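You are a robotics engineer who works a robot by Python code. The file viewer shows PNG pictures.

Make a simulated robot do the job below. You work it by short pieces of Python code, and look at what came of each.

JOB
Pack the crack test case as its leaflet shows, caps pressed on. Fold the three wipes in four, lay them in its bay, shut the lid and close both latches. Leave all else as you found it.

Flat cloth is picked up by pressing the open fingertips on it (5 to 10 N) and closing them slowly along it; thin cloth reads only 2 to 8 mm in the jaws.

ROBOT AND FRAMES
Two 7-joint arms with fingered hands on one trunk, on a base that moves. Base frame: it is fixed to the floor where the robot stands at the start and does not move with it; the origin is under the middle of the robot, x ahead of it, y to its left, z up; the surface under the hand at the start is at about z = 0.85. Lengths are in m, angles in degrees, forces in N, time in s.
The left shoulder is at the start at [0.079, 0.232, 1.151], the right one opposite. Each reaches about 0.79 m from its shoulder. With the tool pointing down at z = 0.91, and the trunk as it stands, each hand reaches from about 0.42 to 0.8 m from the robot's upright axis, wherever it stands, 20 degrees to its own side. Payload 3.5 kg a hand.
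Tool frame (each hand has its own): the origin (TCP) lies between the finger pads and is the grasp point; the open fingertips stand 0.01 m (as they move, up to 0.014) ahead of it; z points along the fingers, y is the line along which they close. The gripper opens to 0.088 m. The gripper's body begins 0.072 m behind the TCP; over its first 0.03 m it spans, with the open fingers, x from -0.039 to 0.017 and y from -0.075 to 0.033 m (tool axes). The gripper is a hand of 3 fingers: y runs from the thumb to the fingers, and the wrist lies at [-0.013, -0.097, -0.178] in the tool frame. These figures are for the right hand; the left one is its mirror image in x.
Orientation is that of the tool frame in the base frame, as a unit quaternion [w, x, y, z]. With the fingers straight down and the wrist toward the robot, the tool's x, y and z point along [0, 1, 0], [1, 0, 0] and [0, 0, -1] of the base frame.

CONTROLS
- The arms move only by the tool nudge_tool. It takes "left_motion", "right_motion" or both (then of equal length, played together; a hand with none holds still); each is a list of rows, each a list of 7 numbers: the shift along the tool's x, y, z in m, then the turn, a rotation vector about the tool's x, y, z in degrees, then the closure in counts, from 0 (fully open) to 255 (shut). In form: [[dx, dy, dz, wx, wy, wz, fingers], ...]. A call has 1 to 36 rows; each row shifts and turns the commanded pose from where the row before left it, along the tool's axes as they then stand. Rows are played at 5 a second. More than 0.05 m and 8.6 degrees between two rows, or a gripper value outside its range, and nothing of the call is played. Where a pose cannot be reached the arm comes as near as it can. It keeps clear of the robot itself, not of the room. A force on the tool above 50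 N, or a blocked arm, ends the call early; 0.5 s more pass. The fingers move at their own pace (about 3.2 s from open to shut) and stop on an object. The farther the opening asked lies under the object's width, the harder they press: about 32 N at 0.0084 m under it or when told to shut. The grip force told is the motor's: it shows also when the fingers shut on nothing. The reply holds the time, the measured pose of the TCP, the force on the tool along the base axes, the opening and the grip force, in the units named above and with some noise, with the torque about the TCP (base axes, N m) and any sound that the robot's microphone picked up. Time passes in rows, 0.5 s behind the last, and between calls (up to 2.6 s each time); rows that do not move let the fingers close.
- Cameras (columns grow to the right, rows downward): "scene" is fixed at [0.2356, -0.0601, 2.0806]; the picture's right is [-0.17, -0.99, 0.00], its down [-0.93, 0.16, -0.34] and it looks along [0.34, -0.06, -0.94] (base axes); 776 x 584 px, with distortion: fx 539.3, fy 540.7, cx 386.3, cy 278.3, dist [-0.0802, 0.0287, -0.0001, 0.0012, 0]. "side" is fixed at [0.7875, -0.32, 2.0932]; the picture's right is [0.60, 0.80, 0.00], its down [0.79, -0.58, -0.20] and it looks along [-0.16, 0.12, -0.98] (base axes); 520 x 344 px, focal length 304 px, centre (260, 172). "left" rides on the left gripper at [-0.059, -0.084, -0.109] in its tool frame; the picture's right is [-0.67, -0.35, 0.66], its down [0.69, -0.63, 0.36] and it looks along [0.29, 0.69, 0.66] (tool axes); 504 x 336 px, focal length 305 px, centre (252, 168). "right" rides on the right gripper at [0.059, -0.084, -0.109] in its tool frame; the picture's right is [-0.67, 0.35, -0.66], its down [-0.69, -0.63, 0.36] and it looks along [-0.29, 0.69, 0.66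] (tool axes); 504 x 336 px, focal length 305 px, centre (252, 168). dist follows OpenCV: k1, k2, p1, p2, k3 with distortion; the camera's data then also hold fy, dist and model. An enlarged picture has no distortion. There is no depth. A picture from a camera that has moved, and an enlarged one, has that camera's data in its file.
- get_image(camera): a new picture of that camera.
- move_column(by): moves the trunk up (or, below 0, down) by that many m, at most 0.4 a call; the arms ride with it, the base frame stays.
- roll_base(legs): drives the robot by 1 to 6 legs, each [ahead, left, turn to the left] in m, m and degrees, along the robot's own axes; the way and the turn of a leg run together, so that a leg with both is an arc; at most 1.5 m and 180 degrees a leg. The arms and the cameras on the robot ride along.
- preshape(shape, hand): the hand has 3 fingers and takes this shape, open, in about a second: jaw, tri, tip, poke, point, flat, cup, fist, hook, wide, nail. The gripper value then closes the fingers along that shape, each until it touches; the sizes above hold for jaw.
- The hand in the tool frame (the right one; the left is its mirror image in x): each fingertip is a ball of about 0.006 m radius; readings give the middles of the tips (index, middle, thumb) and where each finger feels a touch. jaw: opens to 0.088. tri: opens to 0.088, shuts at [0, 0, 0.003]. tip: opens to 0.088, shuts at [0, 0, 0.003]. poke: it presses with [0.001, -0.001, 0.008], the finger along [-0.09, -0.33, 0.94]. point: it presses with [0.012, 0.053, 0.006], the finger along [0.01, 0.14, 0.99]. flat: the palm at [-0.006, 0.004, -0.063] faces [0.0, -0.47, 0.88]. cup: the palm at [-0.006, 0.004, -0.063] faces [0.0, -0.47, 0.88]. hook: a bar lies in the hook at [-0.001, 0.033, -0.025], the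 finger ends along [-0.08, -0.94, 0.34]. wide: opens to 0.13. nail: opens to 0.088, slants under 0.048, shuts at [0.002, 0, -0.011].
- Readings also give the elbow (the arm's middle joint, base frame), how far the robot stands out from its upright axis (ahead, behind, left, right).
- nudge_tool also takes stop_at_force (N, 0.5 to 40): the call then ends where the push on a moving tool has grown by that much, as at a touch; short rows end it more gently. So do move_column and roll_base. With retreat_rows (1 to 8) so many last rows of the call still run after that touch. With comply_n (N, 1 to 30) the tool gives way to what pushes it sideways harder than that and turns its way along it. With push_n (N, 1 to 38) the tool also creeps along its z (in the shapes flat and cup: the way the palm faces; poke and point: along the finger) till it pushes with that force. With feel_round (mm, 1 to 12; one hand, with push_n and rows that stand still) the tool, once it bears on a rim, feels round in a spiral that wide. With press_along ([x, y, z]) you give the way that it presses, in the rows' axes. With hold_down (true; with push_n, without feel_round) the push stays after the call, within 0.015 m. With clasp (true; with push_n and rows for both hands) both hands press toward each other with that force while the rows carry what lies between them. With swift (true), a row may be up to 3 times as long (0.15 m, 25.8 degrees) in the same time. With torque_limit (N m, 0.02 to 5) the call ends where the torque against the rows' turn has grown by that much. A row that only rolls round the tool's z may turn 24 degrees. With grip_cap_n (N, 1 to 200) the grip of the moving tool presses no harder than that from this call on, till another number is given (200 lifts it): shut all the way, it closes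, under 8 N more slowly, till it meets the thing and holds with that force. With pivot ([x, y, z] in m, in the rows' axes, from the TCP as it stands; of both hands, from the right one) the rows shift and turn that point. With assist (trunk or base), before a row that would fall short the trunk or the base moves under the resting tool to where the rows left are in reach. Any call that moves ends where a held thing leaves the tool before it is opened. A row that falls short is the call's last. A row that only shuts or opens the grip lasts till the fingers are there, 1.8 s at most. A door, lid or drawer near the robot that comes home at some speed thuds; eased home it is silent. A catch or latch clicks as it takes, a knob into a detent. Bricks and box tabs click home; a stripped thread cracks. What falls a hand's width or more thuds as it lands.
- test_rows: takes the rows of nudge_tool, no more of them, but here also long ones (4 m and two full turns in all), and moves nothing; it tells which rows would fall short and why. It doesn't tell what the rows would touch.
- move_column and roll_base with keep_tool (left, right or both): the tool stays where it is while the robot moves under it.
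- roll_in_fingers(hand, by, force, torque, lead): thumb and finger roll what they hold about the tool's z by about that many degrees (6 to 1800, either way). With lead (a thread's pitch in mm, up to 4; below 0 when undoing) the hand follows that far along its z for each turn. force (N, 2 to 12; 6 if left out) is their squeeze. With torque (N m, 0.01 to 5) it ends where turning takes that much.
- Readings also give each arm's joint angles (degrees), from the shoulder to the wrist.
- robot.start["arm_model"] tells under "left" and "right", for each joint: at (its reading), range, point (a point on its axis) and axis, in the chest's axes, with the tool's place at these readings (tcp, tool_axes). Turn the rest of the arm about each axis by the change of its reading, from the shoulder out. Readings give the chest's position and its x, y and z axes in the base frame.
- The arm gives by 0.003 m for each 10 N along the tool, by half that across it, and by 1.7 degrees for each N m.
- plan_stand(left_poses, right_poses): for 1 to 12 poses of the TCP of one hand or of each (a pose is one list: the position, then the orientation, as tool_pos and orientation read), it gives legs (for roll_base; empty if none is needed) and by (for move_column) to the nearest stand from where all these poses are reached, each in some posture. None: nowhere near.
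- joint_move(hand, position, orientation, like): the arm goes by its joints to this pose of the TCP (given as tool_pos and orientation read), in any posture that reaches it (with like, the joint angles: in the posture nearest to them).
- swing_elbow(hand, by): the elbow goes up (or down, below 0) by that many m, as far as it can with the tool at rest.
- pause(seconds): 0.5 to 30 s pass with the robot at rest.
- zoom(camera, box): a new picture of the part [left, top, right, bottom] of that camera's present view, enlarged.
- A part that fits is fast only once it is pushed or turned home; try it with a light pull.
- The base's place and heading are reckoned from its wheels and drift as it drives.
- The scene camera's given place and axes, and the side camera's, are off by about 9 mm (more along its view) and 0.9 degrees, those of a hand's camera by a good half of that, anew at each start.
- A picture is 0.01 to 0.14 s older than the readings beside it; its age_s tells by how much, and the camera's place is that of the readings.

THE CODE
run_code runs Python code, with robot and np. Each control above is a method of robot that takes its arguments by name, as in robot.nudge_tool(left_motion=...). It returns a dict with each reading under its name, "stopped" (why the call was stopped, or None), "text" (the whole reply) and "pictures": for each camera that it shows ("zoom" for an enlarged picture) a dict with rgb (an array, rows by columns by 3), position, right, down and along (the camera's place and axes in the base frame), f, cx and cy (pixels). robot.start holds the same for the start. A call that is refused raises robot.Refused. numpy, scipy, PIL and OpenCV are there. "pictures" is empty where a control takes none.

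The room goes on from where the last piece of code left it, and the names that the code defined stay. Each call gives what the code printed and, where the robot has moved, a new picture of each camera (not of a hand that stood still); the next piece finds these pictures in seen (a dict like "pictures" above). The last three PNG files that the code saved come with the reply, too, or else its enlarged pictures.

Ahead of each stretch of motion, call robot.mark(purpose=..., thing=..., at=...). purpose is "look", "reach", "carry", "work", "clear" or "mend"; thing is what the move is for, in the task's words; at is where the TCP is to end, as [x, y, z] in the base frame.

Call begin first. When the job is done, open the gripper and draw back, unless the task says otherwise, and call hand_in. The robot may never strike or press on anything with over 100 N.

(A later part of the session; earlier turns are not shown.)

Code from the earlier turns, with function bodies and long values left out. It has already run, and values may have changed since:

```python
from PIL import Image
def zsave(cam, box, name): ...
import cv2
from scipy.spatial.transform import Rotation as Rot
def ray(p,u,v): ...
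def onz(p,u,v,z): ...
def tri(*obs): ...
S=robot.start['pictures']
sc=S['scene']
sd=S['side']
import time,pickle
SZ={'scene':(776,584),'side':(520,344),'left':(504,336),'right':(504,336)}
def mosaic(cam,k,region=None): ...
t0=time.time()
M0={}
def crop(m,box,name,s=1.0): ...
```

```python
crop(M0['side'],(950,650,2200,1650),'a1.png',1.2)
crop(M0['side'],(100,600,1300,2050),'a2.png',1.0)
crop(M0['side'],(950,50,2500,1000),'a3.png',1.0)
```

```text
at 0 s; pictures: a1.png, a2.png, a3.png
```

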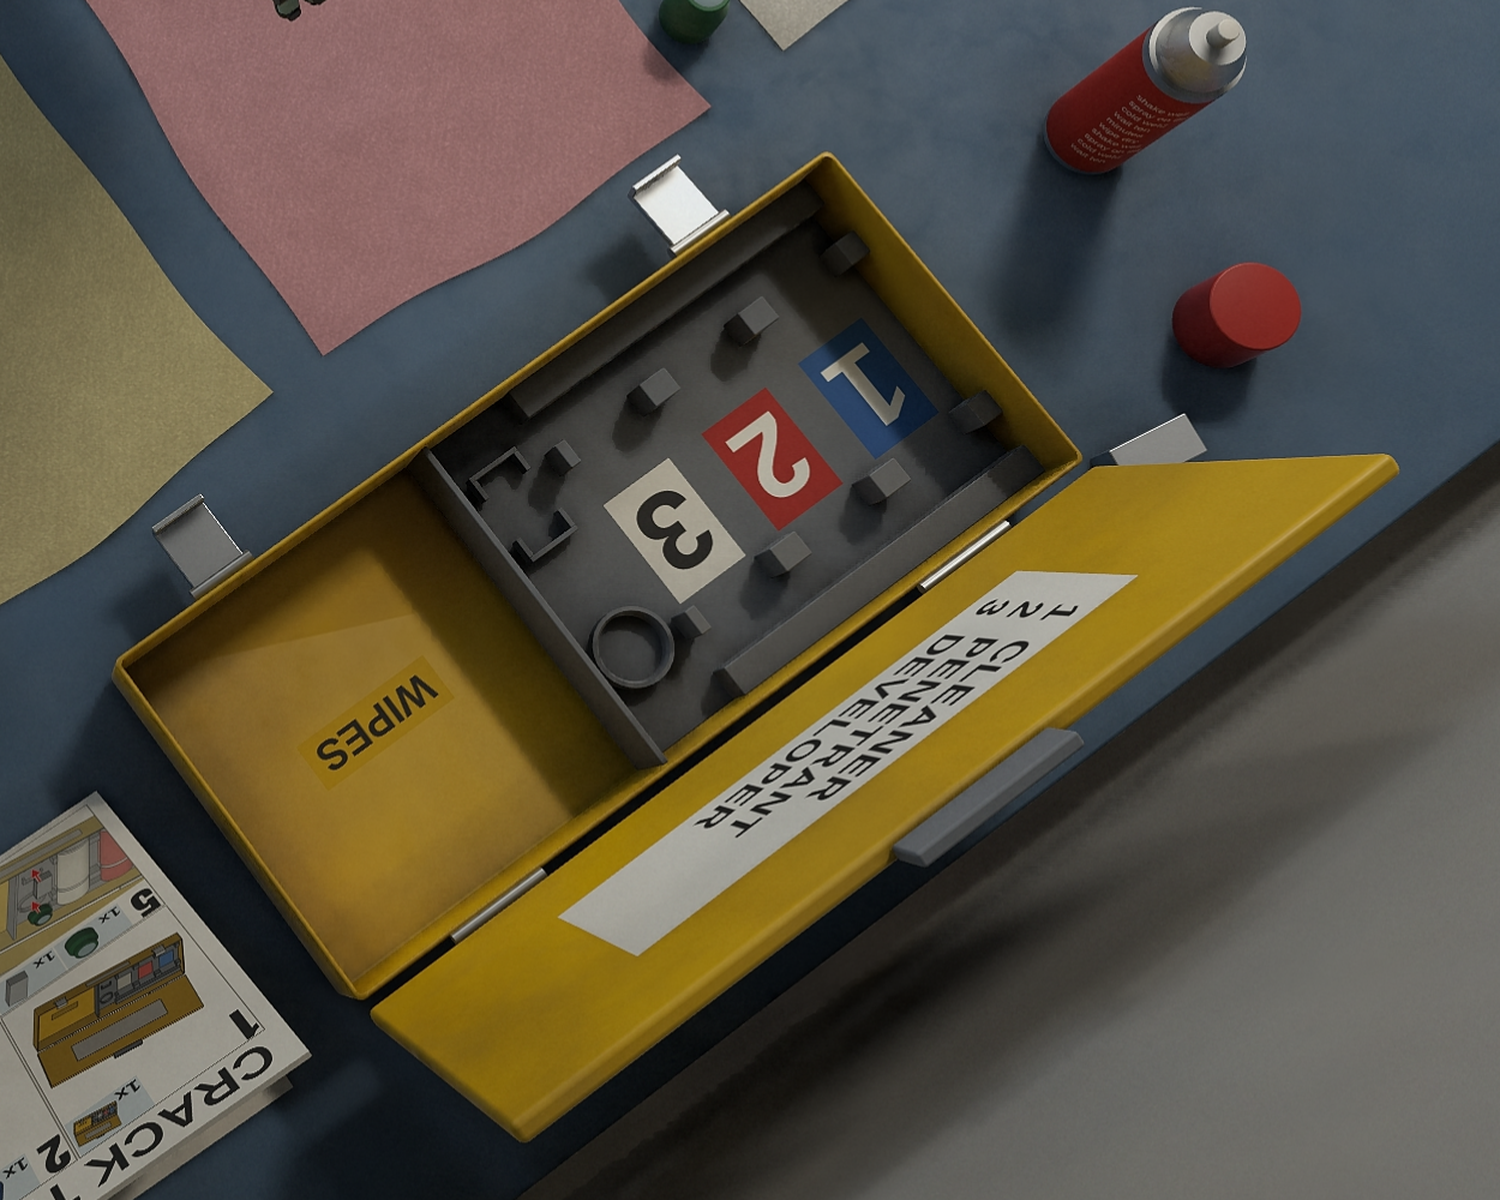

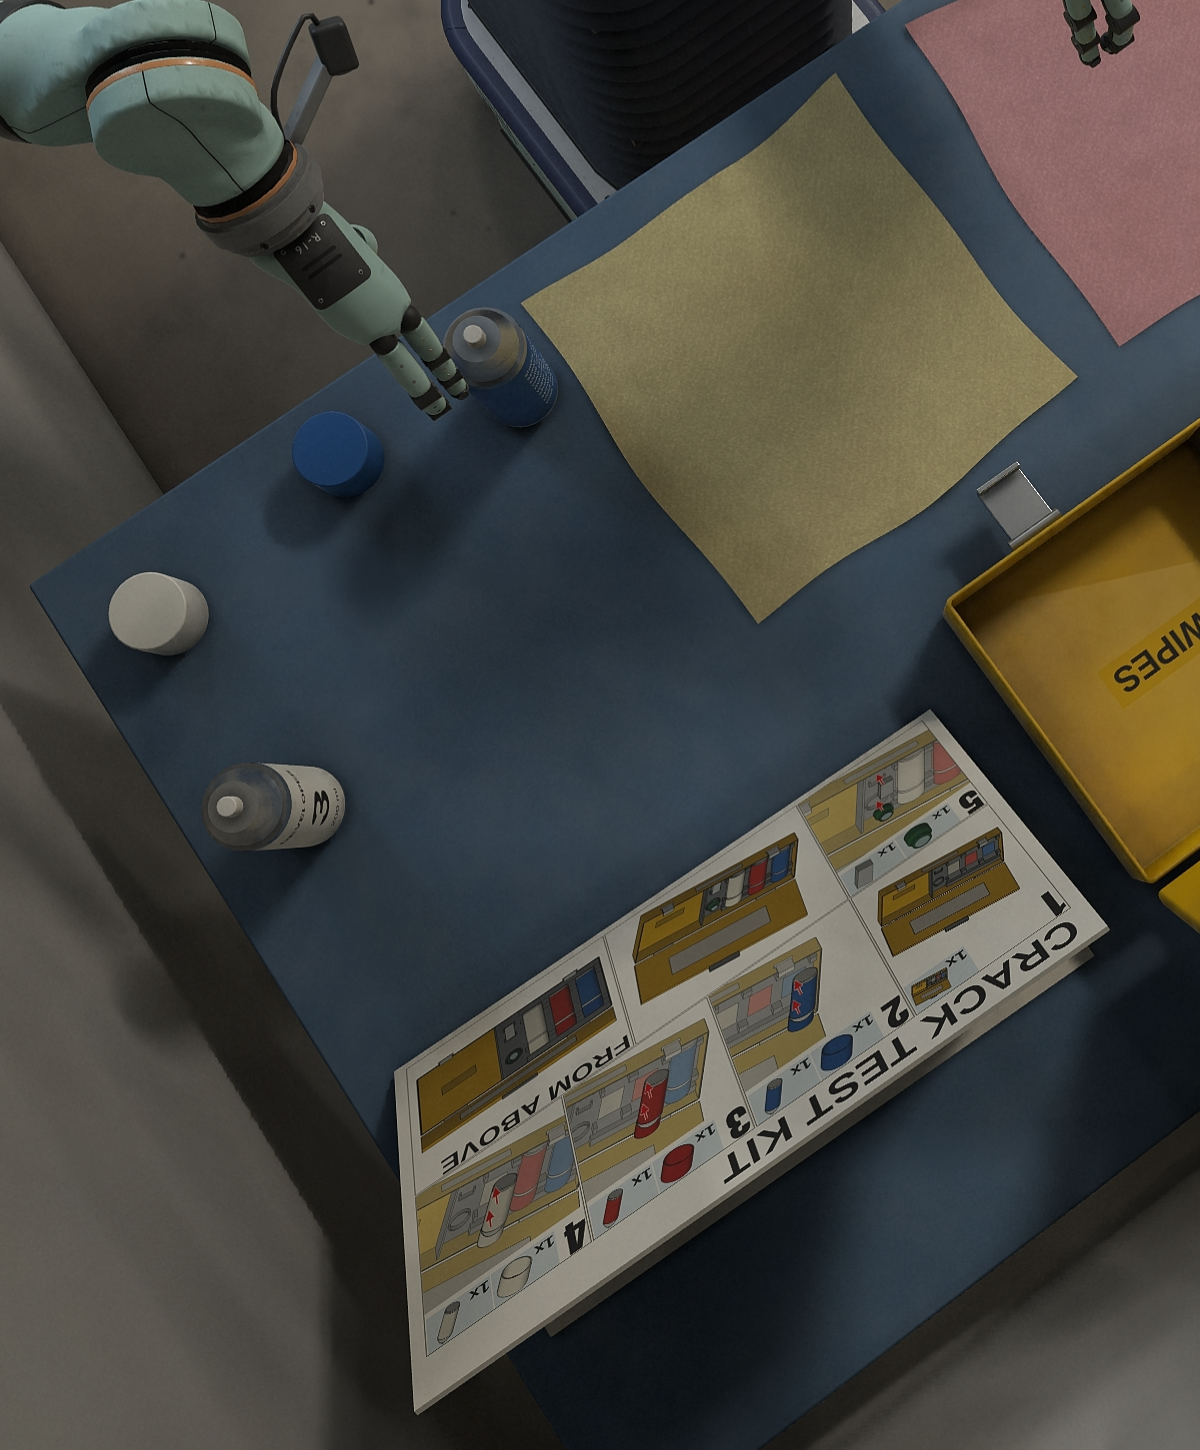

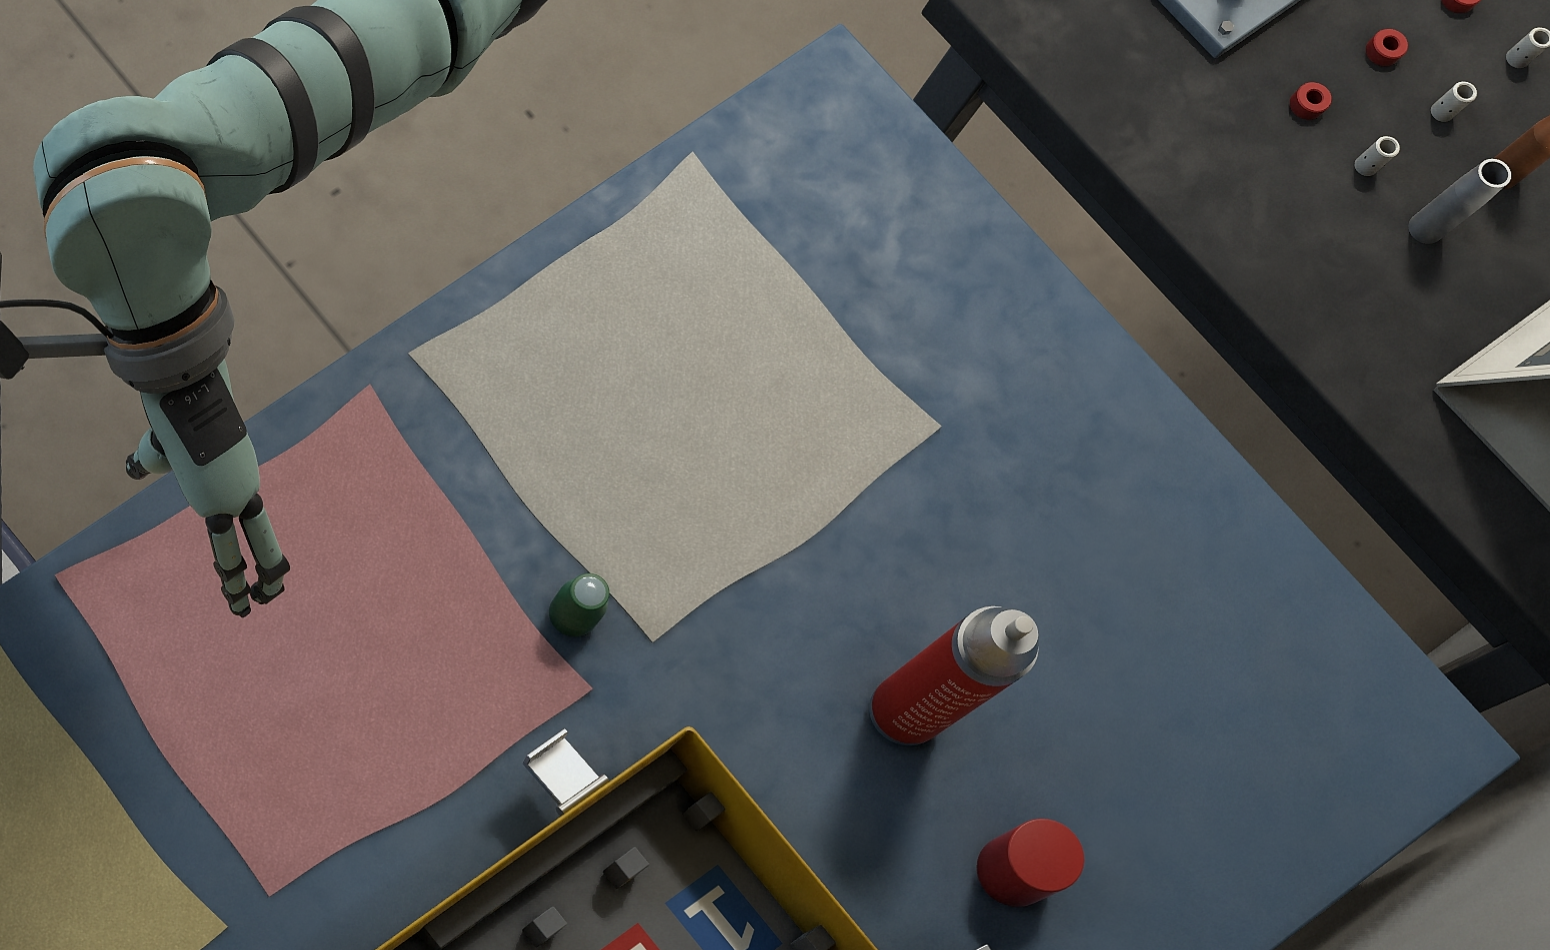

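```python
from scipy.optimize import least_squares
OBS=[]  # (pic, name, u, v, sigma_px)
def refine(m,u,v,w=6):
    if 'gray' not in m:
        m['gray']=cv2.cvtColor(m['rgb'],cv2.COLOR_RGB2GRAY)
    best=None
    x0,y0=int(u)-30,int(v)-30
    if x0<0 or y0<0: return u,v
    patch=m['rgb'][y0:y0+61,x0:x0+61].astype(np.float32)
    if patch.shape[:2]!=(61,61): return u,v
    X=patch[22:39,22:39].reshape(-1,3);X=X-X.mean(0)
    e=np.linalg.svd(X,full_matrices=False)[2][0]
    g=cv2.GaussianBlur((patch@e).astype(np.float32),(0,0),0.8)
    c=np.array([[[u-0.5-x0,v-0.5-y0]]],np.float32)
    c=cv2.cornerSubPix(g,c,(w,w),(-1,-1),(3,50,0.01))[0,0]
    uu,vv=c[0]+x0+0.5,c[1]+y0+0.5
    return (float(uu),float(vv)) if np.hypot(uu-u,vv-v)<3.0 else (u,v)
NOREF=('noz','cap','loupe','table','lfx','tip')
def add(m,d,off=(0,0),s=1.0,sig=1.5):
    for n,(u,v) in d.items():
        u,v=u/s+off[0],v/s+off[1]
        if not any(k in n for k in NOREF): u,v=refine(m,u,v)
        OBS.append((m,n,u,v,sig*(2 if 'table' in n or n.startswith('lf') else 1)))
m=M0['scene']
add(m,dict(llTL=(328,295),llTR=(1003,208),llBR=(1021,371),llBL=(391,453),t3TL=(591,699),t3TR=(685,687),t3BR=(697,812),t3BL=(600,825),t2TL=(449,718),t2TR=(543,706),t2BR=(552,831),t2BL=(456,844),t1TL=(306,737),t1TR=(401,725),t1BR=(407,851),t1BL=(311,863),clTL=(621,957),clTR=(937,914),clBR=(942,934),clBL=(633,977),pFR=(886,1109),yFL=(963,1097)),(900,50))
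add(m,dict(wFL=(384,668),wFR=(861,590),wNR=(876,1082),wNL=(360,1170),pFL=(958,571),pNL=(946,1065),tableFL=(168,67),tableNL=(49,1252),nozR=(549,287),capR=(671,165),loupe=(895,648)),(0,500),0.8)
add(m,dict(yFR=(584,661),yNR=(680,1071),yNL=(249,1152),pNR=(151,1166),lfTL=(463,119),lfTR=(1143,51),lfBR=(1053,457),lfBL=(469,519),nozW=(1152,616),nozB=(767,932),capW=(1167,917),tableNR=(1277,1029),lfx1=(631,333),lfx2=(786,318),lfx3=(621,495)),(1600,100),0.7)
m=M0['side']
add(m,dict(llTL=(1138,575),llTR=(637,956),llBR=(558,917),llBL=(1016,571),t3TL=(746,555),t3TR=(682,603),t3BR=(604,506),t3BL=(668,458),t2TL=(841,483),t2TR=(780,530),t2BR=(703,434),t2BL=(766,388),t1TL=(938,412),t1TR=(876,458),t1BR=(799,365),t1BL=(861,319)),(950,650),1.2)
add(m,dict(yNL=(835,73),yNR=(521,303),yFR=(758,624),yFL=(1078,377),pNR=(905,25),pFR=(1119,346),nozB=(473,334),nozW=(227,806),capW=(148,613),tableNR=(31,588),lfBL=(930,711),lfTL=(1109,930),lfTR=(416,1411),lfBR=(395,1072),lfx1=(849,900),lfx2=(707,995),lfx3=(797,805)),(100,600))
add(m,dict(wNL=(693,152),wNR=(408,353),wFR=(653,642),wFL=(941,426),pNL=(370,384),pFL=(592,689),tableNL=(842,25),tableFL=(1519,757),nozR=(1022,624),capR=(1046,855),loupe=(590,591)),(950,50))
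add(M0['left'],dict(llTL=(403,272),clTL=(804,563),clTR=(1011,371),clBR=(1036,396),clBL=(834,579),t3TL=(747,437),t3TR=(795,391),t3BR=(831,451),t3BL=(782,501),t2BL=(707,571),yFL=(1140,503),pFR=(1081,554),wFR=(634,906),loupe=(640,958),lfBL=(1334,44)))
add(M0['right'],dict(yFR=(517,369),lfBL=(553,183),nozB=(422,711),lfx1=(868,170),lfx2=(975,309),lfx3=(693,324)))
CAMS=['scene','side','left','right']
CAL={c:np.zeros(6) for c in CAMS}
def camRT(p,cal=None):
    cal=CAL[p['cam']] if cal is None else cal
    R=np.array([p['right'],p['down'],p['along']],float).T
    U,_,Vt=np.linalg.svd(R);R=U@Vt
    return R@Rot.from_rotvec(cal[3:]).as_matrix(),np.array(p['position'])+R@cal[:3]
def proj(p,X,cal=None):
    R,o=camRT(p,cal);q=(np.atleast_2d(X)-o)@R
    uv=q[:,:2]/q[:,2:]*p['f']+[p['cx'],p['cy']]
    return uv if np.ndim(X)>1 else uv[0]
def ray(p,u,v):
    R,o=camRT(p);d=R@np.array([(u-p['cx'])/p['f'],(v-p['cy'])/p['f'],1.]);return o,d/np.linalg.norm(d)
KNOWN={}   # name -> (xyz, sigma)
PT={}
GROUPS={'cloth':['yFL','yFR','yNL','yNR','pFL','pFR','pNL','pNR','wFL','wFR','wNL','wNR'],'tile':[a+b for a in('t1','t2','t3') for b in('TL','TR','BL','BR')],'noz':['nozR','nozW','nozB'],'cap':['capR','capW'],'table':['tableFL','tableNL','tableNR']}
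ZPRI={'cloth':(0.852,0.005)}
def BA(verbose=True):
    global GZ
    names=sorted({o[1] for o in OBS if sum(1 for q in OBS if q[1]==o[1])>1 or o[1] in KNOWN})
    ob=[o for o in OBS if o[1] in names]
    for n in names:
        if n not in PT: PT[n]=np.array(KNOWN[n][0]) if n in KNOWN else tri(*[(o[0],o[2],o[3]) for o in ob if o[1]==n])[0]
    gs=list(GROUPS)
    x0=np.concatenate([CAL[c] for c in CAMS]+[PT[n] for n in names]+[[np.mean([PT[n][2] for n in GROUPS[g] if n in PT]) for g in gs]])
    idx={n:i for i,n in enumerate(names)}
    pics={}
    for o in ob: pics.setdefault(id(o[0]),[]).append(o)
    ob=[o for l in pics.values() for o in l]
    pk=[(l[0][0],np.array([idx[o[1]] for o in l]),np.array([o[2:4] for o in l]),np.array([o[4] for o in l])) for l in pics.values()]
    def f(x):
        P=x[24:24+3*len(names)].reshape(-1,3);gz=x[24+3*len(names):]
        r=[]
        for p,ii,uv,sg in pk:
            k=CAMS.index(p['cam'])
            r.append(((proj(p,P[ii],x[6*k:6*k+6])-uv)/sg[:,None]).ravel())
        for k,c in enumerate(CAMS):
            s=1 if k<2 else 0.55
            r.append(x[6*k:6*k+6]/(s*np.array([.006,.006,.012,.010,.010,.010])))
        for g,z in zip(gs,gz):
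            r.append(np.array([(P[idx[n],2]-z)/(0.0008 if g!='table' else 0.002) for n in GROUPS[g] if n in idx]))
            if g in ZPRI: r.append([(z-ZPRI[g][0])/ZPRI[g][1]])
        for n,(X,s) in KNOWN.items():
            if n in idx: r.append((P[idx[n]]-X)/s)
        return np.concatenate(r)
    s=least_squares(f,x0,x_scale=0.01,loss='soft_l1',f_scale=2.0)
    x=s.x
    for k,c in enumerate(CAMS): CAL[c]=x[6*k:6*k+6].copy()
    for n in names: PT[n]=x[24+3*idx[n]:27+3*idx[n]].copy()
    GZ=dict(zip(gs,x[24+3*len(names):]))
    cov=np.linalg.inv(s.jac.T@s.jac);sd=np.sqrt(np.diag(cov))
    r=f(x)[:2*len(ob)].reshape(-1,2)
    if verbose:
        for c in CAMS: print(c,CAL[c][:3]*1000,np.degrees(CAL[c][3:]))
        print('rms',np.sqrt((r**2).mean()),GZ)
        print([(o[0]['cam'],o[1],np.round(e*o[4],1)) for o,e in zip(ob,r) if np.linalg.norm(e)>2])
    return {n:sd[24+3*idx[n]:27+3*idx[n]] for n in names}
sd=BA()
for n in PT: print(n,PT[n],sd[n]*1000)
```

```text
scene [ 3.3599 -2.4338  1.6457] [-0.1197 -0.7631  0.1259]
side [-0.8897  3.3577 -1.2033] [-0.2929 -0.4064  0.2954]
left [-1.2661 -2.4287 -6.6581] [ 0.1127 -0.0991 -0.2178]
right [-5.5316  0.0183 -3.0512] [-0.0883 -0.1304 -0.0837]
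rms 0.19967809429027988 {'cloth': np.float64(0.8511834848506823), 'tile': np.float64(0.8573806600025514), 'noz': np.float64(1.0082697620154615), 'cap': np.float64(0.8890791476781065), 'table': np.float64(0.8477347398558133)}
[]
capR [0.9411 0.4317 0.8891] [5.7443 5.5831 4.1905]
capW [ 0.402  -0.6347  0.889 ] [3.8407 4.3932 4.1986]
clBL [0.7216 0.1124 0.8694] [4.567  3.6425 4.8255]
clBR [ 0.7184 -0.037   0.869 ] [4.5593 3.085  4.9925]
clTL [0.7216 0.1126 0.8976] [4.4971 3.608  4.5127]
clTR [ 0.7182 -0.0369  0.8974] [4.4734 3.0505 4.6475]
lfBL [ 0.7627 -0.2565  0.855 ] [4.511  3.1534 4.39  ]
lfBR [ 0.7392 -0.6754  0.8567] [4.8949 5.116  6.5512]
lfTL [ 0.9141 -0.2644  1.1132] [5.0499 3.2251 4.6707]
lfTR [ 0.8897 -0.6837  1.1147] [5.2411 5.0022 4.8277]
lfx1 [ 0.8257 -0.3701  0.9756] [4.7129 3.3658 3.9745]
lfx2 [ 0.8183 -0.4712  0.9773] [4.7721 3.7752 4.0904]
lfx3 [ 0.7602 -0.3661  0.8615] [4.6301 3.4162 4.7783]
llBL [0.9596 0.182  0.9782] [5.3852 4.1342 4.0931]
llBR [ 0.9525 -0.1173  0.979 ] [5.1702 3.2146 4.1039]
llTL [0.9804 0.1817 1.0757] [5.3466 4.06   3.4721]
llTR [ 0.9733 -0.1175  1.0764] [5.1781 3.1889 3.7465]
loupe [0.6087 0.3097 0.8893] [4.0962 4.5602 4.0767]
nozB [ 0.4153 -0.3509  1.0081] [3.2652 2.9477 3.639 ]
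nozR [0.807  0.4491 1.0083] [4.9717 5.4336 3.6326]
nozW [ 0.5642 -0.6274  1.0084] [3.8835 4.2778 3.6451]
pFL [0.6614 0.2823 0.8513] [4.2721 4.4249 4.0059]
pFR [0.6417 0.002  0.8512] [3.9191 3.1127 3.9865]
pNL [0.3791 0.3061 0.8511] [3.7922 4.553  4.0187]
pNR [0.3602 0.0267 0.8514] [3.4752 3.2499 4.0174]
t1BL [0.8128 0.2646 0.8574] [4.8118 4.4385 4.0228]
t1BR [0.8117 0.2171 0.8574] [4.7513 4.1894 4.0226]
t1TL [0.8824 0.263  0.8574] [5.1594 4.5051 4.0234]
t1TR [0.8815 0.2155 0.8573] [5.1048 4.2616 4.0244]
t2BL [0.8112 0.1929 0.8574] [4.7161 4.0602 4.0097]
t2BR [0.81   0.1453 0.8574] [4.672  3.8455 4.0224]
t2TL [0.8806 0.1912 0.8574] [5.074  4.1412 4.0233]
t2TR [0.8795 0.1437 0.8574] [5.0249 3.9225 4.0232]
t3BL [0.8092 0.1213 0.8574] [4.6405 3.7261 4.0066]
t3BR [0.8082 0.0734 0.8575] [4.6003 3.5328 4.0048]
t3TL [0.8793 0.1196 0.8574] [5.004  3.8122 4.0148]
t3TR [0.878  0.0719 0.8574] [4.964  3.6244 4.0126]
tableFL [1.0946 0.7743 0.8478] [7.5725 8.5228 5.3328]
tableNL [0.3624 0.7915 0.8478] [4.9599 8.309  5.3913]
tableNR [ 0.3257 -0.7007  0.8477] [4.1649 5.1058 5.3034]
wFL [0.6595 0.6202 0.8511] [4.883  6.5792 4.0098]
wFR [0.6597 0.3398 0.8511] [4.336  4.7616 3.987 ]
wNL [0.3766 0.6244 0.8511] [4.4394 6.6074 4.0238]
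wNR [0.3768 0.3444 0.8511] [3.8567 4.7782 4.0192]
yFL [ 0.6414 -0.0344  0.8512] [3.9019 3.0217 3.9842]
yFR [ 0.6465 -0.3153  0.8513] [3.9698 3.0506 3.979 ]
yNL [ 0.3583 -0.0348  0.8512] [3.4418 3.0749 4.0148]
yNR [ 0.3633 -0.3157  0.8512] [3.4851 3.0658 4.0112]
at 0 s; pictures: none, as the robot has not moved
```

```python
def sA(u,v): return (M0['scene'],u+900,v+50)
def dA(u,v): return (M0['side'],u/1.2+950,v/1.2+650)
def lA(u,v): return (M0['left'],u,v)
def rA(u,v): return (M0['right'],u,v)
e=PT['t1BL']-PT['t3BR']+PT['t1TL']-PT['t3TR']+PT['llBL']-PT['llBR']+PT['llTL']-PT['llTR']
cyaw=np.arctan2(-e[0],e[1]);print('case yaw',np.degrees(cyaw))
F={
'rimNL':[sA(238,989),dA(829,152)],'rimNR':[sA(1301,843),dA(114,663),lA(1293,57)],'rimFR':[sA(1231,445),dA(358,997)],'rimFL':[sA(225,577),dA(1083,461)],
'botNR':[sA(1297,896),lA(1329,157),rA(441,148)],
'divF':[sA(811,517),dA(664,763),lA(797,228)],'divN':[sA(856,901),dA(426,449)],
'ring':[sA(760,659),dA(633,647),lA(825,337)],
'post12F':[sA(410,679),dA(889,479)],'post23F':[sA(553,660),dA(791,551)],'post12N':[sA(421,893),dA(759,315)],'post23N':[sA(570,873),dA(661,387)],'post01F':[sA(270,697),dA(985,409)],'post01N':[sA(277,912),dA(850,249)],
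'post3F':[sA(687,641),dA(697,622)],'post3N':[sA(708,855),dA(567,455)],
'railF_R_far':[sA(688,561),dA(744,697)],'railF_R_near':[sA(692,585),dA(726,671)],
'railN_R':[sA(722,914),dA(529,417)],
'brF_L':[sA(741,791),dA(578,530)],'brF_R':[sA(806,782),dA(531,563)],'brN_L':[sA(752,899),dA(515,448)],'brN_R':[sA(818,890),dA(468,481)],
'hingeL_l':[sA(343,553),dA(1009,524)],'hingeL_r':[sA(466,539),dA(921,588)],'hingeR_l':[sA(991,468),dA(545,872),lA(879,103)],'hingeR_r':[sA(1112,452),dA(453,940),lA(949,25)],
'lidTL':[sA(53,208),dA(1397,459)],'lidTR':[sA(1219,58),dA(524,1141)],'lidBR':[sA(1228,428),dA(371,1014)],
'tabTL':[sA(523,101),dA(1074,729)],'tabTR':[sA(734,75),dA(902,850)],
'latL_pl':[sA(380,1002),dA(727,214)],'latL_pr':[sA(465,992),dA(674,251)],'latL_tl':[sA(388,1081),dA(678,157)],'latL_tr':[sA(465,1072),dA(633,189)],
'latR_pl':[sA(1095,905),dA(249,554),lA(1140,265)],'latR_pr':[sA(1180,894),dA(194,594),lA(1211,205)],'latR_tl':[sA(1114,980),dA(201,496),lA(1198,297)],'latR_tr':[sA(1184,971),dA(153,528),lA(1263,240)],
'blkNL':[sA(82,609),dA(1185,414)],'blkFL':[sA(89,567),dA(1207,450)],'blkNR':[sA(181,610),dA(1109,450)],
}
Q={n:tri(*o) for n,o in F.items()}
CO=np.mean([Q[n][0] for n in('rimNL','rimNR','rimFR','rimFL')],0);CO[2]=0
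RC=Rot.from_euler('z',cyaw).as_matrix()
def toC(X): return (np.array(X)-CO)@RC
def fromC(x): return CO+RC@np.array(x,float)
print('CO',CO)
for n,(X,r) in Q.items(): print(n,X,'C',toC(X),np.round(max(r)*1000,1))
for n in GROUPS['tile']: print(n,toC(PT[n]))
```

```text
case yaw -1.3493754541134242
CO [0.83   0.0352 0.    ]
rimNL [0.7281 0.286  0.9163] C [-0.1077  0.2483  0.9163] 0.1
rimNR [ 0.7157 -0.2107  0.9188] C [-0.1085 -0.2486  0.9188] 0.5
rimFR [ 0.9301 -0.2156  0.9211] C [ 0.106  -0.2484  0.9211] 0.0
rimFL [0.946  0.2813 0.9137] C [0.1102 0.2487 0.9137] 0.4
botNR [ 0.7161 -0.2104  0.8522] C [-0.1081 -0.2483  0.8522] 1.5
divF [ 0.9352 -0.0059  0.9046] C [ 0.1062 -0.0386  0.9046] 0.6
divN [ 0.7247 -0.0013  0.9122] C [-0.1045 -0.039   0.9122] 0.4
ring [0.8803 0.0314 0.8678] C [ 0.0504 -0.0026  0.8678] 1.0
post12F [0.8924 0.2033 0.8822] C [0.0584 0.1694 0.8822] 0.0
post23F [0.8904 0.1322 0.8829] C [0.058  0.0983 0.8829] 0.0
post12N [0.7761 0.2063 0.8843] C [-0.0579  0.1697  0.8843] 0.2
post23N [0.7748 0.1348 0.8832] C [-0.0575  0.0982  0.8832] 0.3
post01F [0.8944 0.2727 0.8825] C [0.0588 0.2389 0.8825] 0.3
post01N [0.778  0.2747 0.8833] C [-0.0576  0.2382  0.8833] 0.7
post3F [0.8895 0.0651 0.8823] C [0.0588 0.0312 0.8823] 0.4
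post3N [0.7733 0.068  0.8818] C [-0.0575  0.0314  0.8818] 0.1
railF_R_far [0.9374 0.0603 0.8769] C [0.1067 0.0276 0.8769] 0.3
railF_R_near [0.9196 0.0593 0.8839] C [0.089  0.0262 0.8839] 0.0
railN_R [0.7432 0.0655 0.8787] C [-0.0875  0.0282  0.8787] 0.3
brF_L [0.8103 0.0495 0.8689] C [-0.0201  0.0137  0.8689] 0.2
brF_R [0.8091 0.0167 0.8693] C [-0.0204 -0.019   0.8693] 0.8
brN_L [0.7522 0.0509 0.8695] C [-0.0782  0.0138  0.8695] 0.1
brN_R [0.7512 0.0181 0.8692] C [-0.0784 -0.019   0.8692] 0.8
hingeL_l [0.947  0.2227 0.9184] C [0.1125 0.1902 0.9184] 0.2
hingeL_r [0.9451 0.1625 0.9168] C [0.112  0.1299 0.9168] 0.2
hingeR_l [ 0.9393 -0.097   0.9184] C [ 0.1124 -0.1296  0.9184] 0.4
hingeR_r [ 0.9377 -0.1573  0.9185] C [ 0.1122 -0.19    0.9185] 0.2
lidTL [0.9992 0.2785 1.136 ] C [0.1634 0.2472 1.136 ] 0.3
lidTR [ 0.9926 -0.2163  1.1316] C [ 0.1685 -0.2476  1.1316] 0.5
lidBR [ 0.9409 -0.2158  0.9197] C [ 0.1168 -0.2483  0.9197] 0.4
tabTL [0.997  0.0741 1.1612] C [0.1661 0.0428 1.1612] 1.0
tabTR [ 0.9922 -0.0156  1.1625] C [ 0.1633 -0.047   1.1625] 3.3
latL_pl [0.7201 0.2272 0.8929] C [-0.1144  0.1894  0.8929] 0.1
latL_pr [0.7185 0.1879 0.8935] C [-0.1151  0.15    0.8935] 0.6
latL_tl [0.6779 0.2245 0.8992] C [-0.1566  0.1856  0.8992] 0.4
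latL_tr [0.6767 0.1901 0.8999] C [-0.1569  0.1512  0.8999] 0.9
latR_pl [ 0.7109 -0.112   0.8951] C [-0.1156 -0.15    0.8951] 0.7
latR_pr [ 0.71   -0.1513  0.8932] C [-0.1156 -0.1893  0.8932] 1.0
latR_tl [ 0.6699 -0.1141  0.9006] C [-0.1565 -0.1531  0.9006] 0.6
latR_tr [ 0.6682 -0.1469  0.9017] C [-0.1575 -0.1859  0.9017] 0.2
blkNL [0.9658 0.3667 0.8722] C [0.1279 0.3346 0.8722] 0.2
blkFL [0.9886 0.3618 0.8733] C [0.1508 0.3302 0.8733] 0.0
blkNR [0.9549 0.3164 0.8751] C [0.1183 0.284  0.8751] 0.3
t1TL [0.047  0.2289 0.8574]
t1TR [0.0473 0.1814 0.8573]
t1BL [-0.0226  0.2289  0.8574]
t1BR [-0.0226  0.1813  0.8574]
t2TL [0.047  0.1571 0.8574]
t2TR [0.0469 0.1096 0.8574]
t2BL [-0.0225  0.1571  0.8574]
t2BR [-0.0226  0.1095  0.8574]
t3TL [0.0473 0.0855 0.8574]
t3TR [0.0471 0.0377 0.8574]
t3BL [-0.0228  0.0855  0.8574]
t3BR [-0.0227  0.0376  0.8575]
at 0 s; pictures: none, as the robot has not moved
```

```python
from PIL import ImageDraw
def circ(c,r,ax=(0,0,1),n=72):
    ax=np.array(ax,float);ax/=np.linalg.norm(ax);a=np.cross(ax,[1,0,0] if abs(ax[0])<.9 else [0,1,0]);a/=np.linalg.norm(a);b=np.cross(ax,a)
    t=np.linspace(0,2*np.pi,n+1);return np.array(c)+r*(np.outer(np.cos(t),a)+np.outer(np.sin(t),b))
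def view(p,X,half,curves=(),size=500,gain=1.0,dots=True):
    R,o=camRT(p);dist=(np.array(X)-o)@R[:,2]
    c=proj(p,np.array(X));h=half/dist*p['f'];s=size/(2*h)
    M=np.array([[s,0,s*(0.5-(c[0]-h))-0.5],[0,s,s*(0.5-(c[1]-h))-0.5]])
    im=cv2.warpAffine(p['rgb'],M,(size,size),flags=cv2.INTER_CUBIC)
    if gain!=1: im=(255*(im/255.)**(1/gain)).astype(np.uint8)
    im=np.ascontiguousarray(im)
    for cv in curves:
        uv=(proj(p,np.atleast_2d(cv))-(c-h))*s-0.5
        if dots and len(uv)>20:
            for q in uv[::2]: cv2.circle(im,(int(round(q[0]*16)),int(round(q[1]*16))),14,(0,255,0),-1,cv2.LINE_AA,4)
        elif len(uv)==1: cv2.drawMarker(im,tuple(int(round(a)) for a in uv[0]),(255,0,255),cv2.MARKER_CROSS,10,1)
        else: cv2.polylines(im,[np.round(uv*16).astype(np.int32)],False,(0,255,0),1,cv2.LINE_AA,4)
    return im
def sheet(ims,name,cols=3):
    ims=list(ims)
    while len(ims)%cols: ims.append(np.zeros_like(ims[0]))
    Image.fromarray(np.vstack([np.hstack(ims[i:i+cols]) for i in range(0,len(ims),cols)])).save(name)
ZT=0.849
def cancurves(xy,z0=None):
    z0=ZT if z0 is None else z0
    return [circ([*xy,z0+z],r) for z,r in [(0,.025),(.122,.025),(.147,.0135),(.159,.005)]]
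ims=[]
for n,cams in [('nozR',['scene','side']),('nozW',['scene','side']),('nozB',['right','side'])]:
    for c in cams: ims.append(view(M0[c],[*PT[n][:2],0.95],0.085,cancurves(PT[n][:2]),gain=1.5))
sheet(ims,'a1.png')
PT['capB']=onz(M0['side'],430,1052,0.889)
ims=[]
for n,cams in [('capR',['scene','side']),('capW',['scene','side']),('capB',['scene','side'])]:
    for c in cams: ims.append(view(M0[c],[*PT[n][:2],0.87],0.05,[circ([*PT[n][:2],z],0.025) for z in (ZT,0.889)],gain=1.5))
sheet(ims,'a2.png')
n='loupe'
sheet([view(M0[c],[*PT[n][:2],0.87],0.04,[circ([*PT[n][:2],z],r) for z,r in ((ZT,.018),(.875,.018),(0.889,.014))],gain=1.5) for c in('scene','side','left')],'a3.png')
print(PT['capB'])
```

```text
[ 0.3841 -0.4781  0.889 ]
at 0 s; pictures: a1.png, a2.png, a3.png
```

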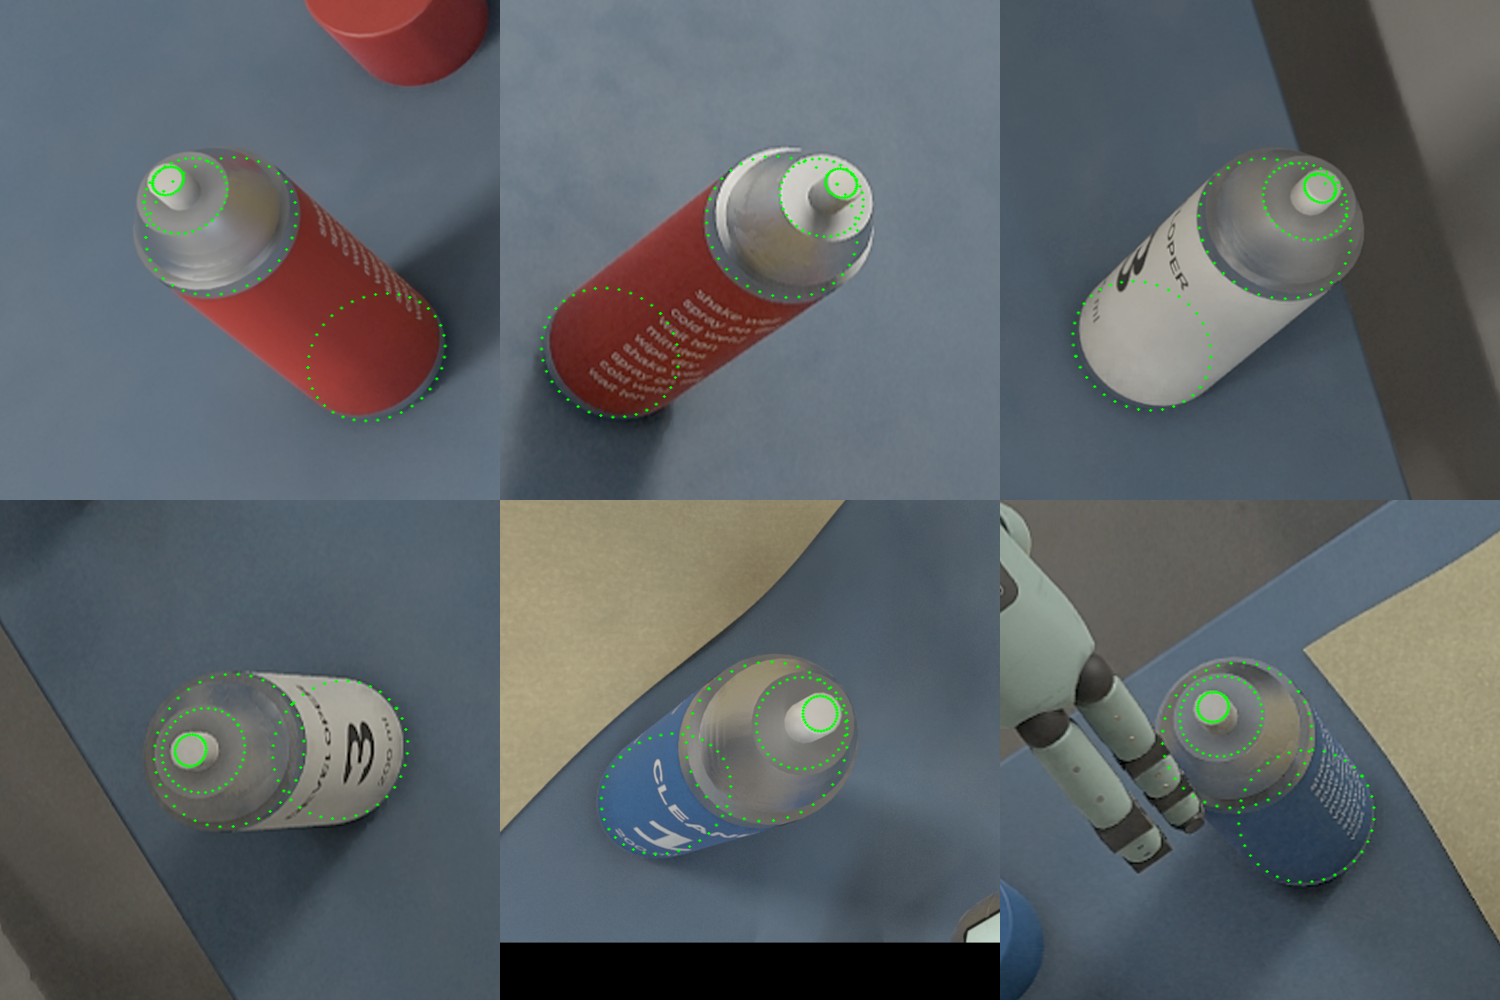

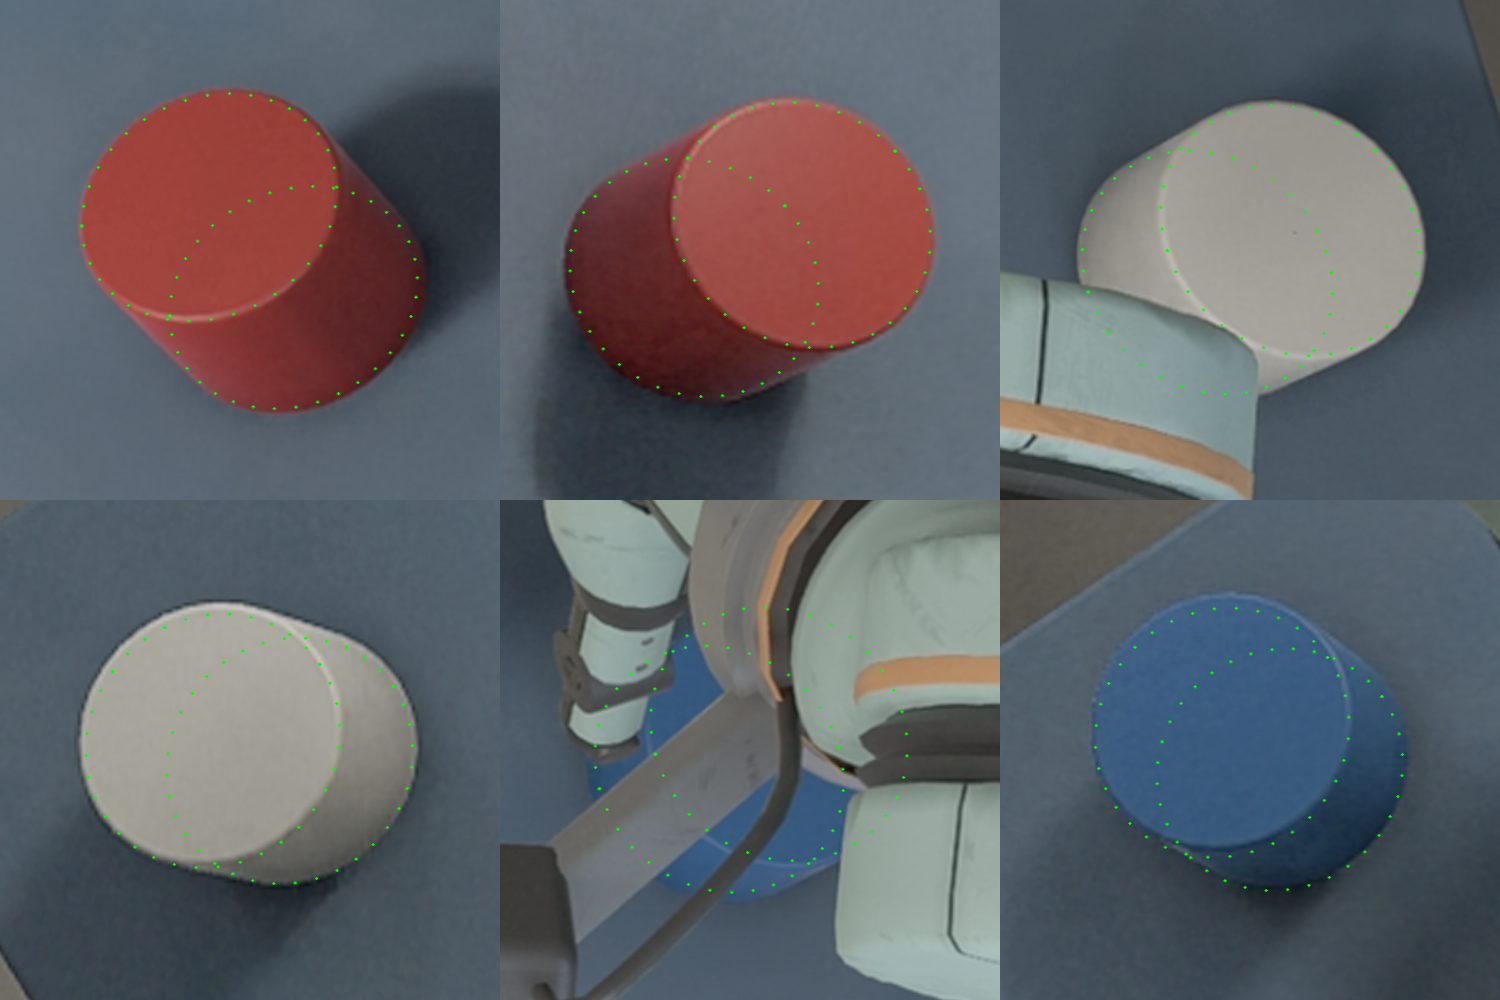

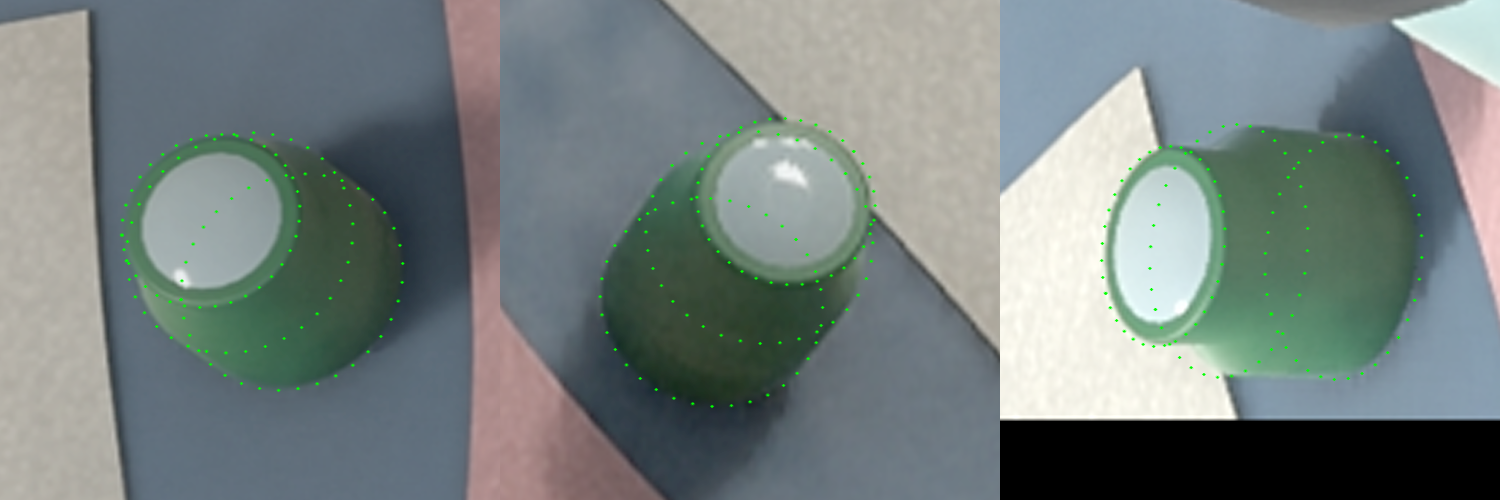

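```python
AM=robot.start['arm_model']
def q2R(q): return Rot.from_quat([q[1],q[2],q[3],q[0]]).as_matrix()
def R2q(R):
    q=Rot.from_matrix(R).as_quat();return [float(q[3]),float(q[0]),float(q[1]),float(q[2])]
ST=dict(robot.start)
def chest(st=None):
    st=st or ST
    return np.array(st['chest position']),np.array(st['chest axes']).T
def rodr(a,t):
    K=np.array([[0,-a[2],a[1]],[a[2],0,-a[0]],[-a[1],a[0],0]]);return np.eye(3)+np.sin(t)*K+(1-np.cos(t))*K@K
AMN={h:dict(at=np.array(AM[h]['at']),rng=np.array(AM[h]['range']),pt=np.array(AM[h]['point']),ax=np.array([np.array(a)/np.linalg.norm(a) for a in AM[h]['axis']]),tcp=np.array(AM[h]['tcp']),Rt=np.array(AM[h]['tool_axes']).T) for h in AM}
def fk(h,q,ch=None):
    cp,cR=ch or chest();m=AMN[h]
    R=cR.copy();t=cp.copy();pts=[];axs=[]
    for i in range(7):
        pts.append(R@m['pt'][i]+t);axs.append(R@m['ax'][i])
        Ri=rodr(m['ax'][i],np.radians(q[i]-m['at'][i]))
        t=t+R@(m['pt'][i]-Ri@m['pt'][i]);R=R@Ri
    return R@m['tcp']+t,R@m['Rt'],np.array(pts),np.array(axs)
for h in('left','right'):
    p,R,pts,axs=fk(h,ST[h+'_joint angles']);print(p,ST[h+'_tool_pos']);print(R);print(pts)
    print('in tool',(pts[4:]-p)@R,axs[4:]@R)
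for n,(u,v) in dict(a=(572,412),b=(600,500),c=(590,440)).items():
    K=np.array([[sc['f'],0,sc['cx']],[0,sc['fy'],sc['cy']],[0,0,1]])
    x,y=cv2.undistortPoints(np.array([[[u,v]]],float),K,sc['dist'])[0,0]
    print('wall floor line',onz(M0['scene'],x*M0['scene']['f']+M0['scene']['cx'],y*M0['scene']['f']+M0['scene']['cy'],0))
print(onz(M0['side'],100,850,0),onz(M0['side'],260,1090,0))
zsave('scene',[250,430,520,584],'a1.png');zsave('side',[130,0,290,140],'a2.png')
```

```text
[0.4842 0.0281 1.1462] [0.4874, 0.0267, 1.1438]
[[-0.0005  1.      0.0016]
 [ 1.      0.0005 -0.0007]
 [-0.0007  0.0016 -1.    ]]
[[0.057  0.173  1.1278]
 [0.0793 0.2322 1.151 ]
 [0.1575 0.2659 1.1811]
 [0.3483 0.3182 1.2595]
 [0.3785 0.2317 1.2879]
 [0.387  0.0408 1.3239]
 [0.4202 0.0409 1.2801]]
in tool [[ 0.2036 -0.1054 -0.142 ]
 [ 0.0127 -0.0969 -0.1778]
 [ 0.0128 -0.0638 -0.134 ]] [[ 0.9819 -0.0432  0.1845]
 [ 0.4627 -0.8855  0.041 ]
 [-0.0001 -0.6018 -0.7986]]
[ 0.4137 -0.3737  1.1009] [0.417, -0.3752, 1.0981]
[[-0.0025  1.      0.0032]
 [ 1.      0.0025 -0.001 ]
 [-0.0011  0.0032 -1.    ]]
[[ 0.057  -0.1731  1.1278]
 [ 0.058  -0.2404  1.1277]
 [ 0.0606 -0.33    1.1393]
 [ 0.0922 -0.5365  1.1792]
 [ 0.1738 -0.504   1.2178]
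 [ 0.3163 -0.3865  1.2784]
 [ 0.3495 -0.3865  1.2346]]
in tool [[-0.1298 -0.2399 -0.1176]
 [-0.0127 -0.0969 -0.1778]
 [-0.0127 -0.0638 -0.1339]] [[ 0.6026  0.7355 -0.3097]
 [-0.3494  0.9338 -0.0774]
 [ 0.      0.6019  0.7986]]
wall floor line [ 0.3369 -0.7662  0.    ]
wall floor line [ 0.0142 -0.7836  0.    ]
wall floor line [ 0.2251 -0.8055  0.    ]
[-0.36   -0.7733  0.    ] [ 0.0029 -0.7766  0.    ]
at 0 s; pictures: a1.png, a2.png
```

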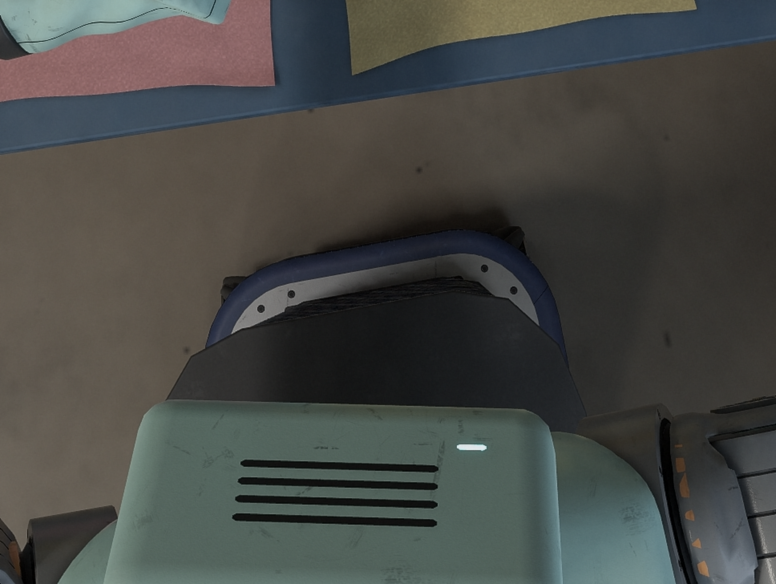

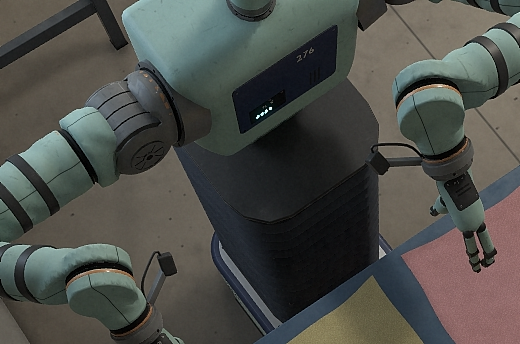

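```python
def zoomp(cam,box,name=None):
    p=dict(robot.zoom(camera=cam,box=[float(b) for b in box])['pictures']['zoom']);p['cam']=cam
    if name: Image.fromarray(p['rgb']).save(name)
    return p
pa=zoomp('scene',[250,430,520,584]);pb=zoomp('side',[130,0,290,140])
def box3(x0,x1,y0,y1,z): return np.array([[x0,y0,z],[x1,y0,z],[x1,y1,z],[x0,y1,z],[x0,y0,z]])
print(tri((pa,190,357),(pb,378,122)),tri((pa,287,312),(pb,373,157)),tri((pa,475,283),(pb,277,222)),tri((pa,510,298),(pb,240,213)))
for z in (0.2,0.3,0.8,0.9,1.0): print(z,onz(pa,380,297,z),onz(pa,380,240,z),onz(pb,325,190,z))
def Rzy(z,y):
    z=np.array(z,float);z/=np.linalg.norm(z);y=np.array(y,float);y-=z*(y@z);y/=np.linalg.norm(y);return np.array([np.cross(y,z),y,z]).T
def pose(p,R): return [float(a) for a in p]+R2q(R)
Rdn=Rzy([0,0,-1],[1,0,0])
for nm,kw in [('R slot1',dict(right_poses=[pose(fromC([0,.205,.885]),Rzy([0,0,-1],[0,-1,0]))])),('L slot1',dict(left_poses=[pose(fromC([0,.205,.885]),Rzy([0,0,-1],[0,1,0]))])),('L block',dict(left_poses=[pose([.972,.34,.865],Rdn)])),('L near cloth',dict(left_poses=[pose([.38,.3,.86],Rdn)])),('R near cloth',dict(right_poses=[pose([.38,-.05,.86],Rdn)]))]:
    print(nm,robot.plan_stand(**kw))
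print(robot.test_rows(right_motion=[[-0.1,-0.033,0.23,0,0,0,0]]))
sheet([view(pa,[.1,0,.9],.3,[box3(-.15,.15,-.15,.15,.9)],700,gain=2),view(pb,[.1,0,.9],.3,[box3(-.15,.15,-.15,.15,.9)],700,gain=2)],'a1.png',2)
```

```text
(array([0.1841, 0.1038, 0.9676]), [0.00486941969787431, 0.004869419697874241]) (array([0.209 , 0.0524, 0.9408]), [0.022336814685304775, 0.022336814685304768]) (array([ 0.1898, -0.1089,  0.8771]), [0.007448617398601851, 0.007448617398601772]) (array([ 0.173 , -0.1444,  0.9341]), [0.023067607233917015, 0.023067607233917015])
0.2 [ 0.1706 -0.0126  0.2   ] [ 0.2316 -0.0226  0.2   ] [-0.147   0.1606  0.2   ]
0.3 [ 0.1742 -0.0153  0.3   ] [ 0.232  -0.0248  0.3   ] [-0.0975  0.1351  0.3   ]
0.8 [ 0.1921 -0.029   0.8   ] [ 0.2336 -0.0358  0.8   ] [0.1498 0.0074 0.8   ]
0.9 [ 0.1957 -0.0317  0.9   ] [ 0.2339 -0.038   0.9   ] [ 0.1993 -0.0181  0.9   ]
1.0 [ 0.1992 -0.0344  1.    ] [ 0.2343 -0.0402  1.    ] [ 0.2488 -0.0436  1.    ]
R slot1 {'stopped': None, 'text': 'legs: [[0.225, 0.375, 0.0], [0.0, 0.0, 30.0]]\nby: 0.0', 'legs': [[0.225, 0.375, 0.0], [0.0, 0.0, 30.0]], 'by': 0.0, 'pictures': {}}
L slot1 {'stopped': None, 'text': 'legs: [[0.225, 0.0, 0.0], [0.0, 0.0, -15.0]]\nby: 0.0', 'legs': [[0.225, 0.0, 0.0], [0.0, 0.0, -15.0]], 'by': 0.0, 'pictures': {}}
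L block {'stopped': None, 'text': 'legs: [[0.225, 0.15, 0.0], [0.0, 0.0, -30.0]]\nby: 0.0', 'legs': [[0.225, 0.15, 0.0], [0.0, 0.0, -30.0]], 'by': 0.0, 'pictures': {}}
L near cloth {'stopped': None, 'text': 'legs: []\nby: 0.0', 'legs': [], 'by': 0.0, 'pictures': {}}
R near cloth {'stopped': None, 'text': 'legs: []\nby: 0.0', 'legs': [], 'by': 0.0, 'pictures': {}}
{'stopped': None, 'text': 'every row is in reach\nright fingertips at the last pose, as now bent (base frame): [[0.432, -0.469, 0.868], [0.433, -0.483, 0.867], [0.333, -0.474, 0.869]]', 'every row is in reach': '', 'right fingertips at the last pose, as now bent (base frame)': [[0.432, -0.469, 0.868], [0.433, -0.483, 0.867], [0.333, -0.474, 0.869]], 'pictures': {}}
at 0 s; pictures: scene, side, a1.png
```

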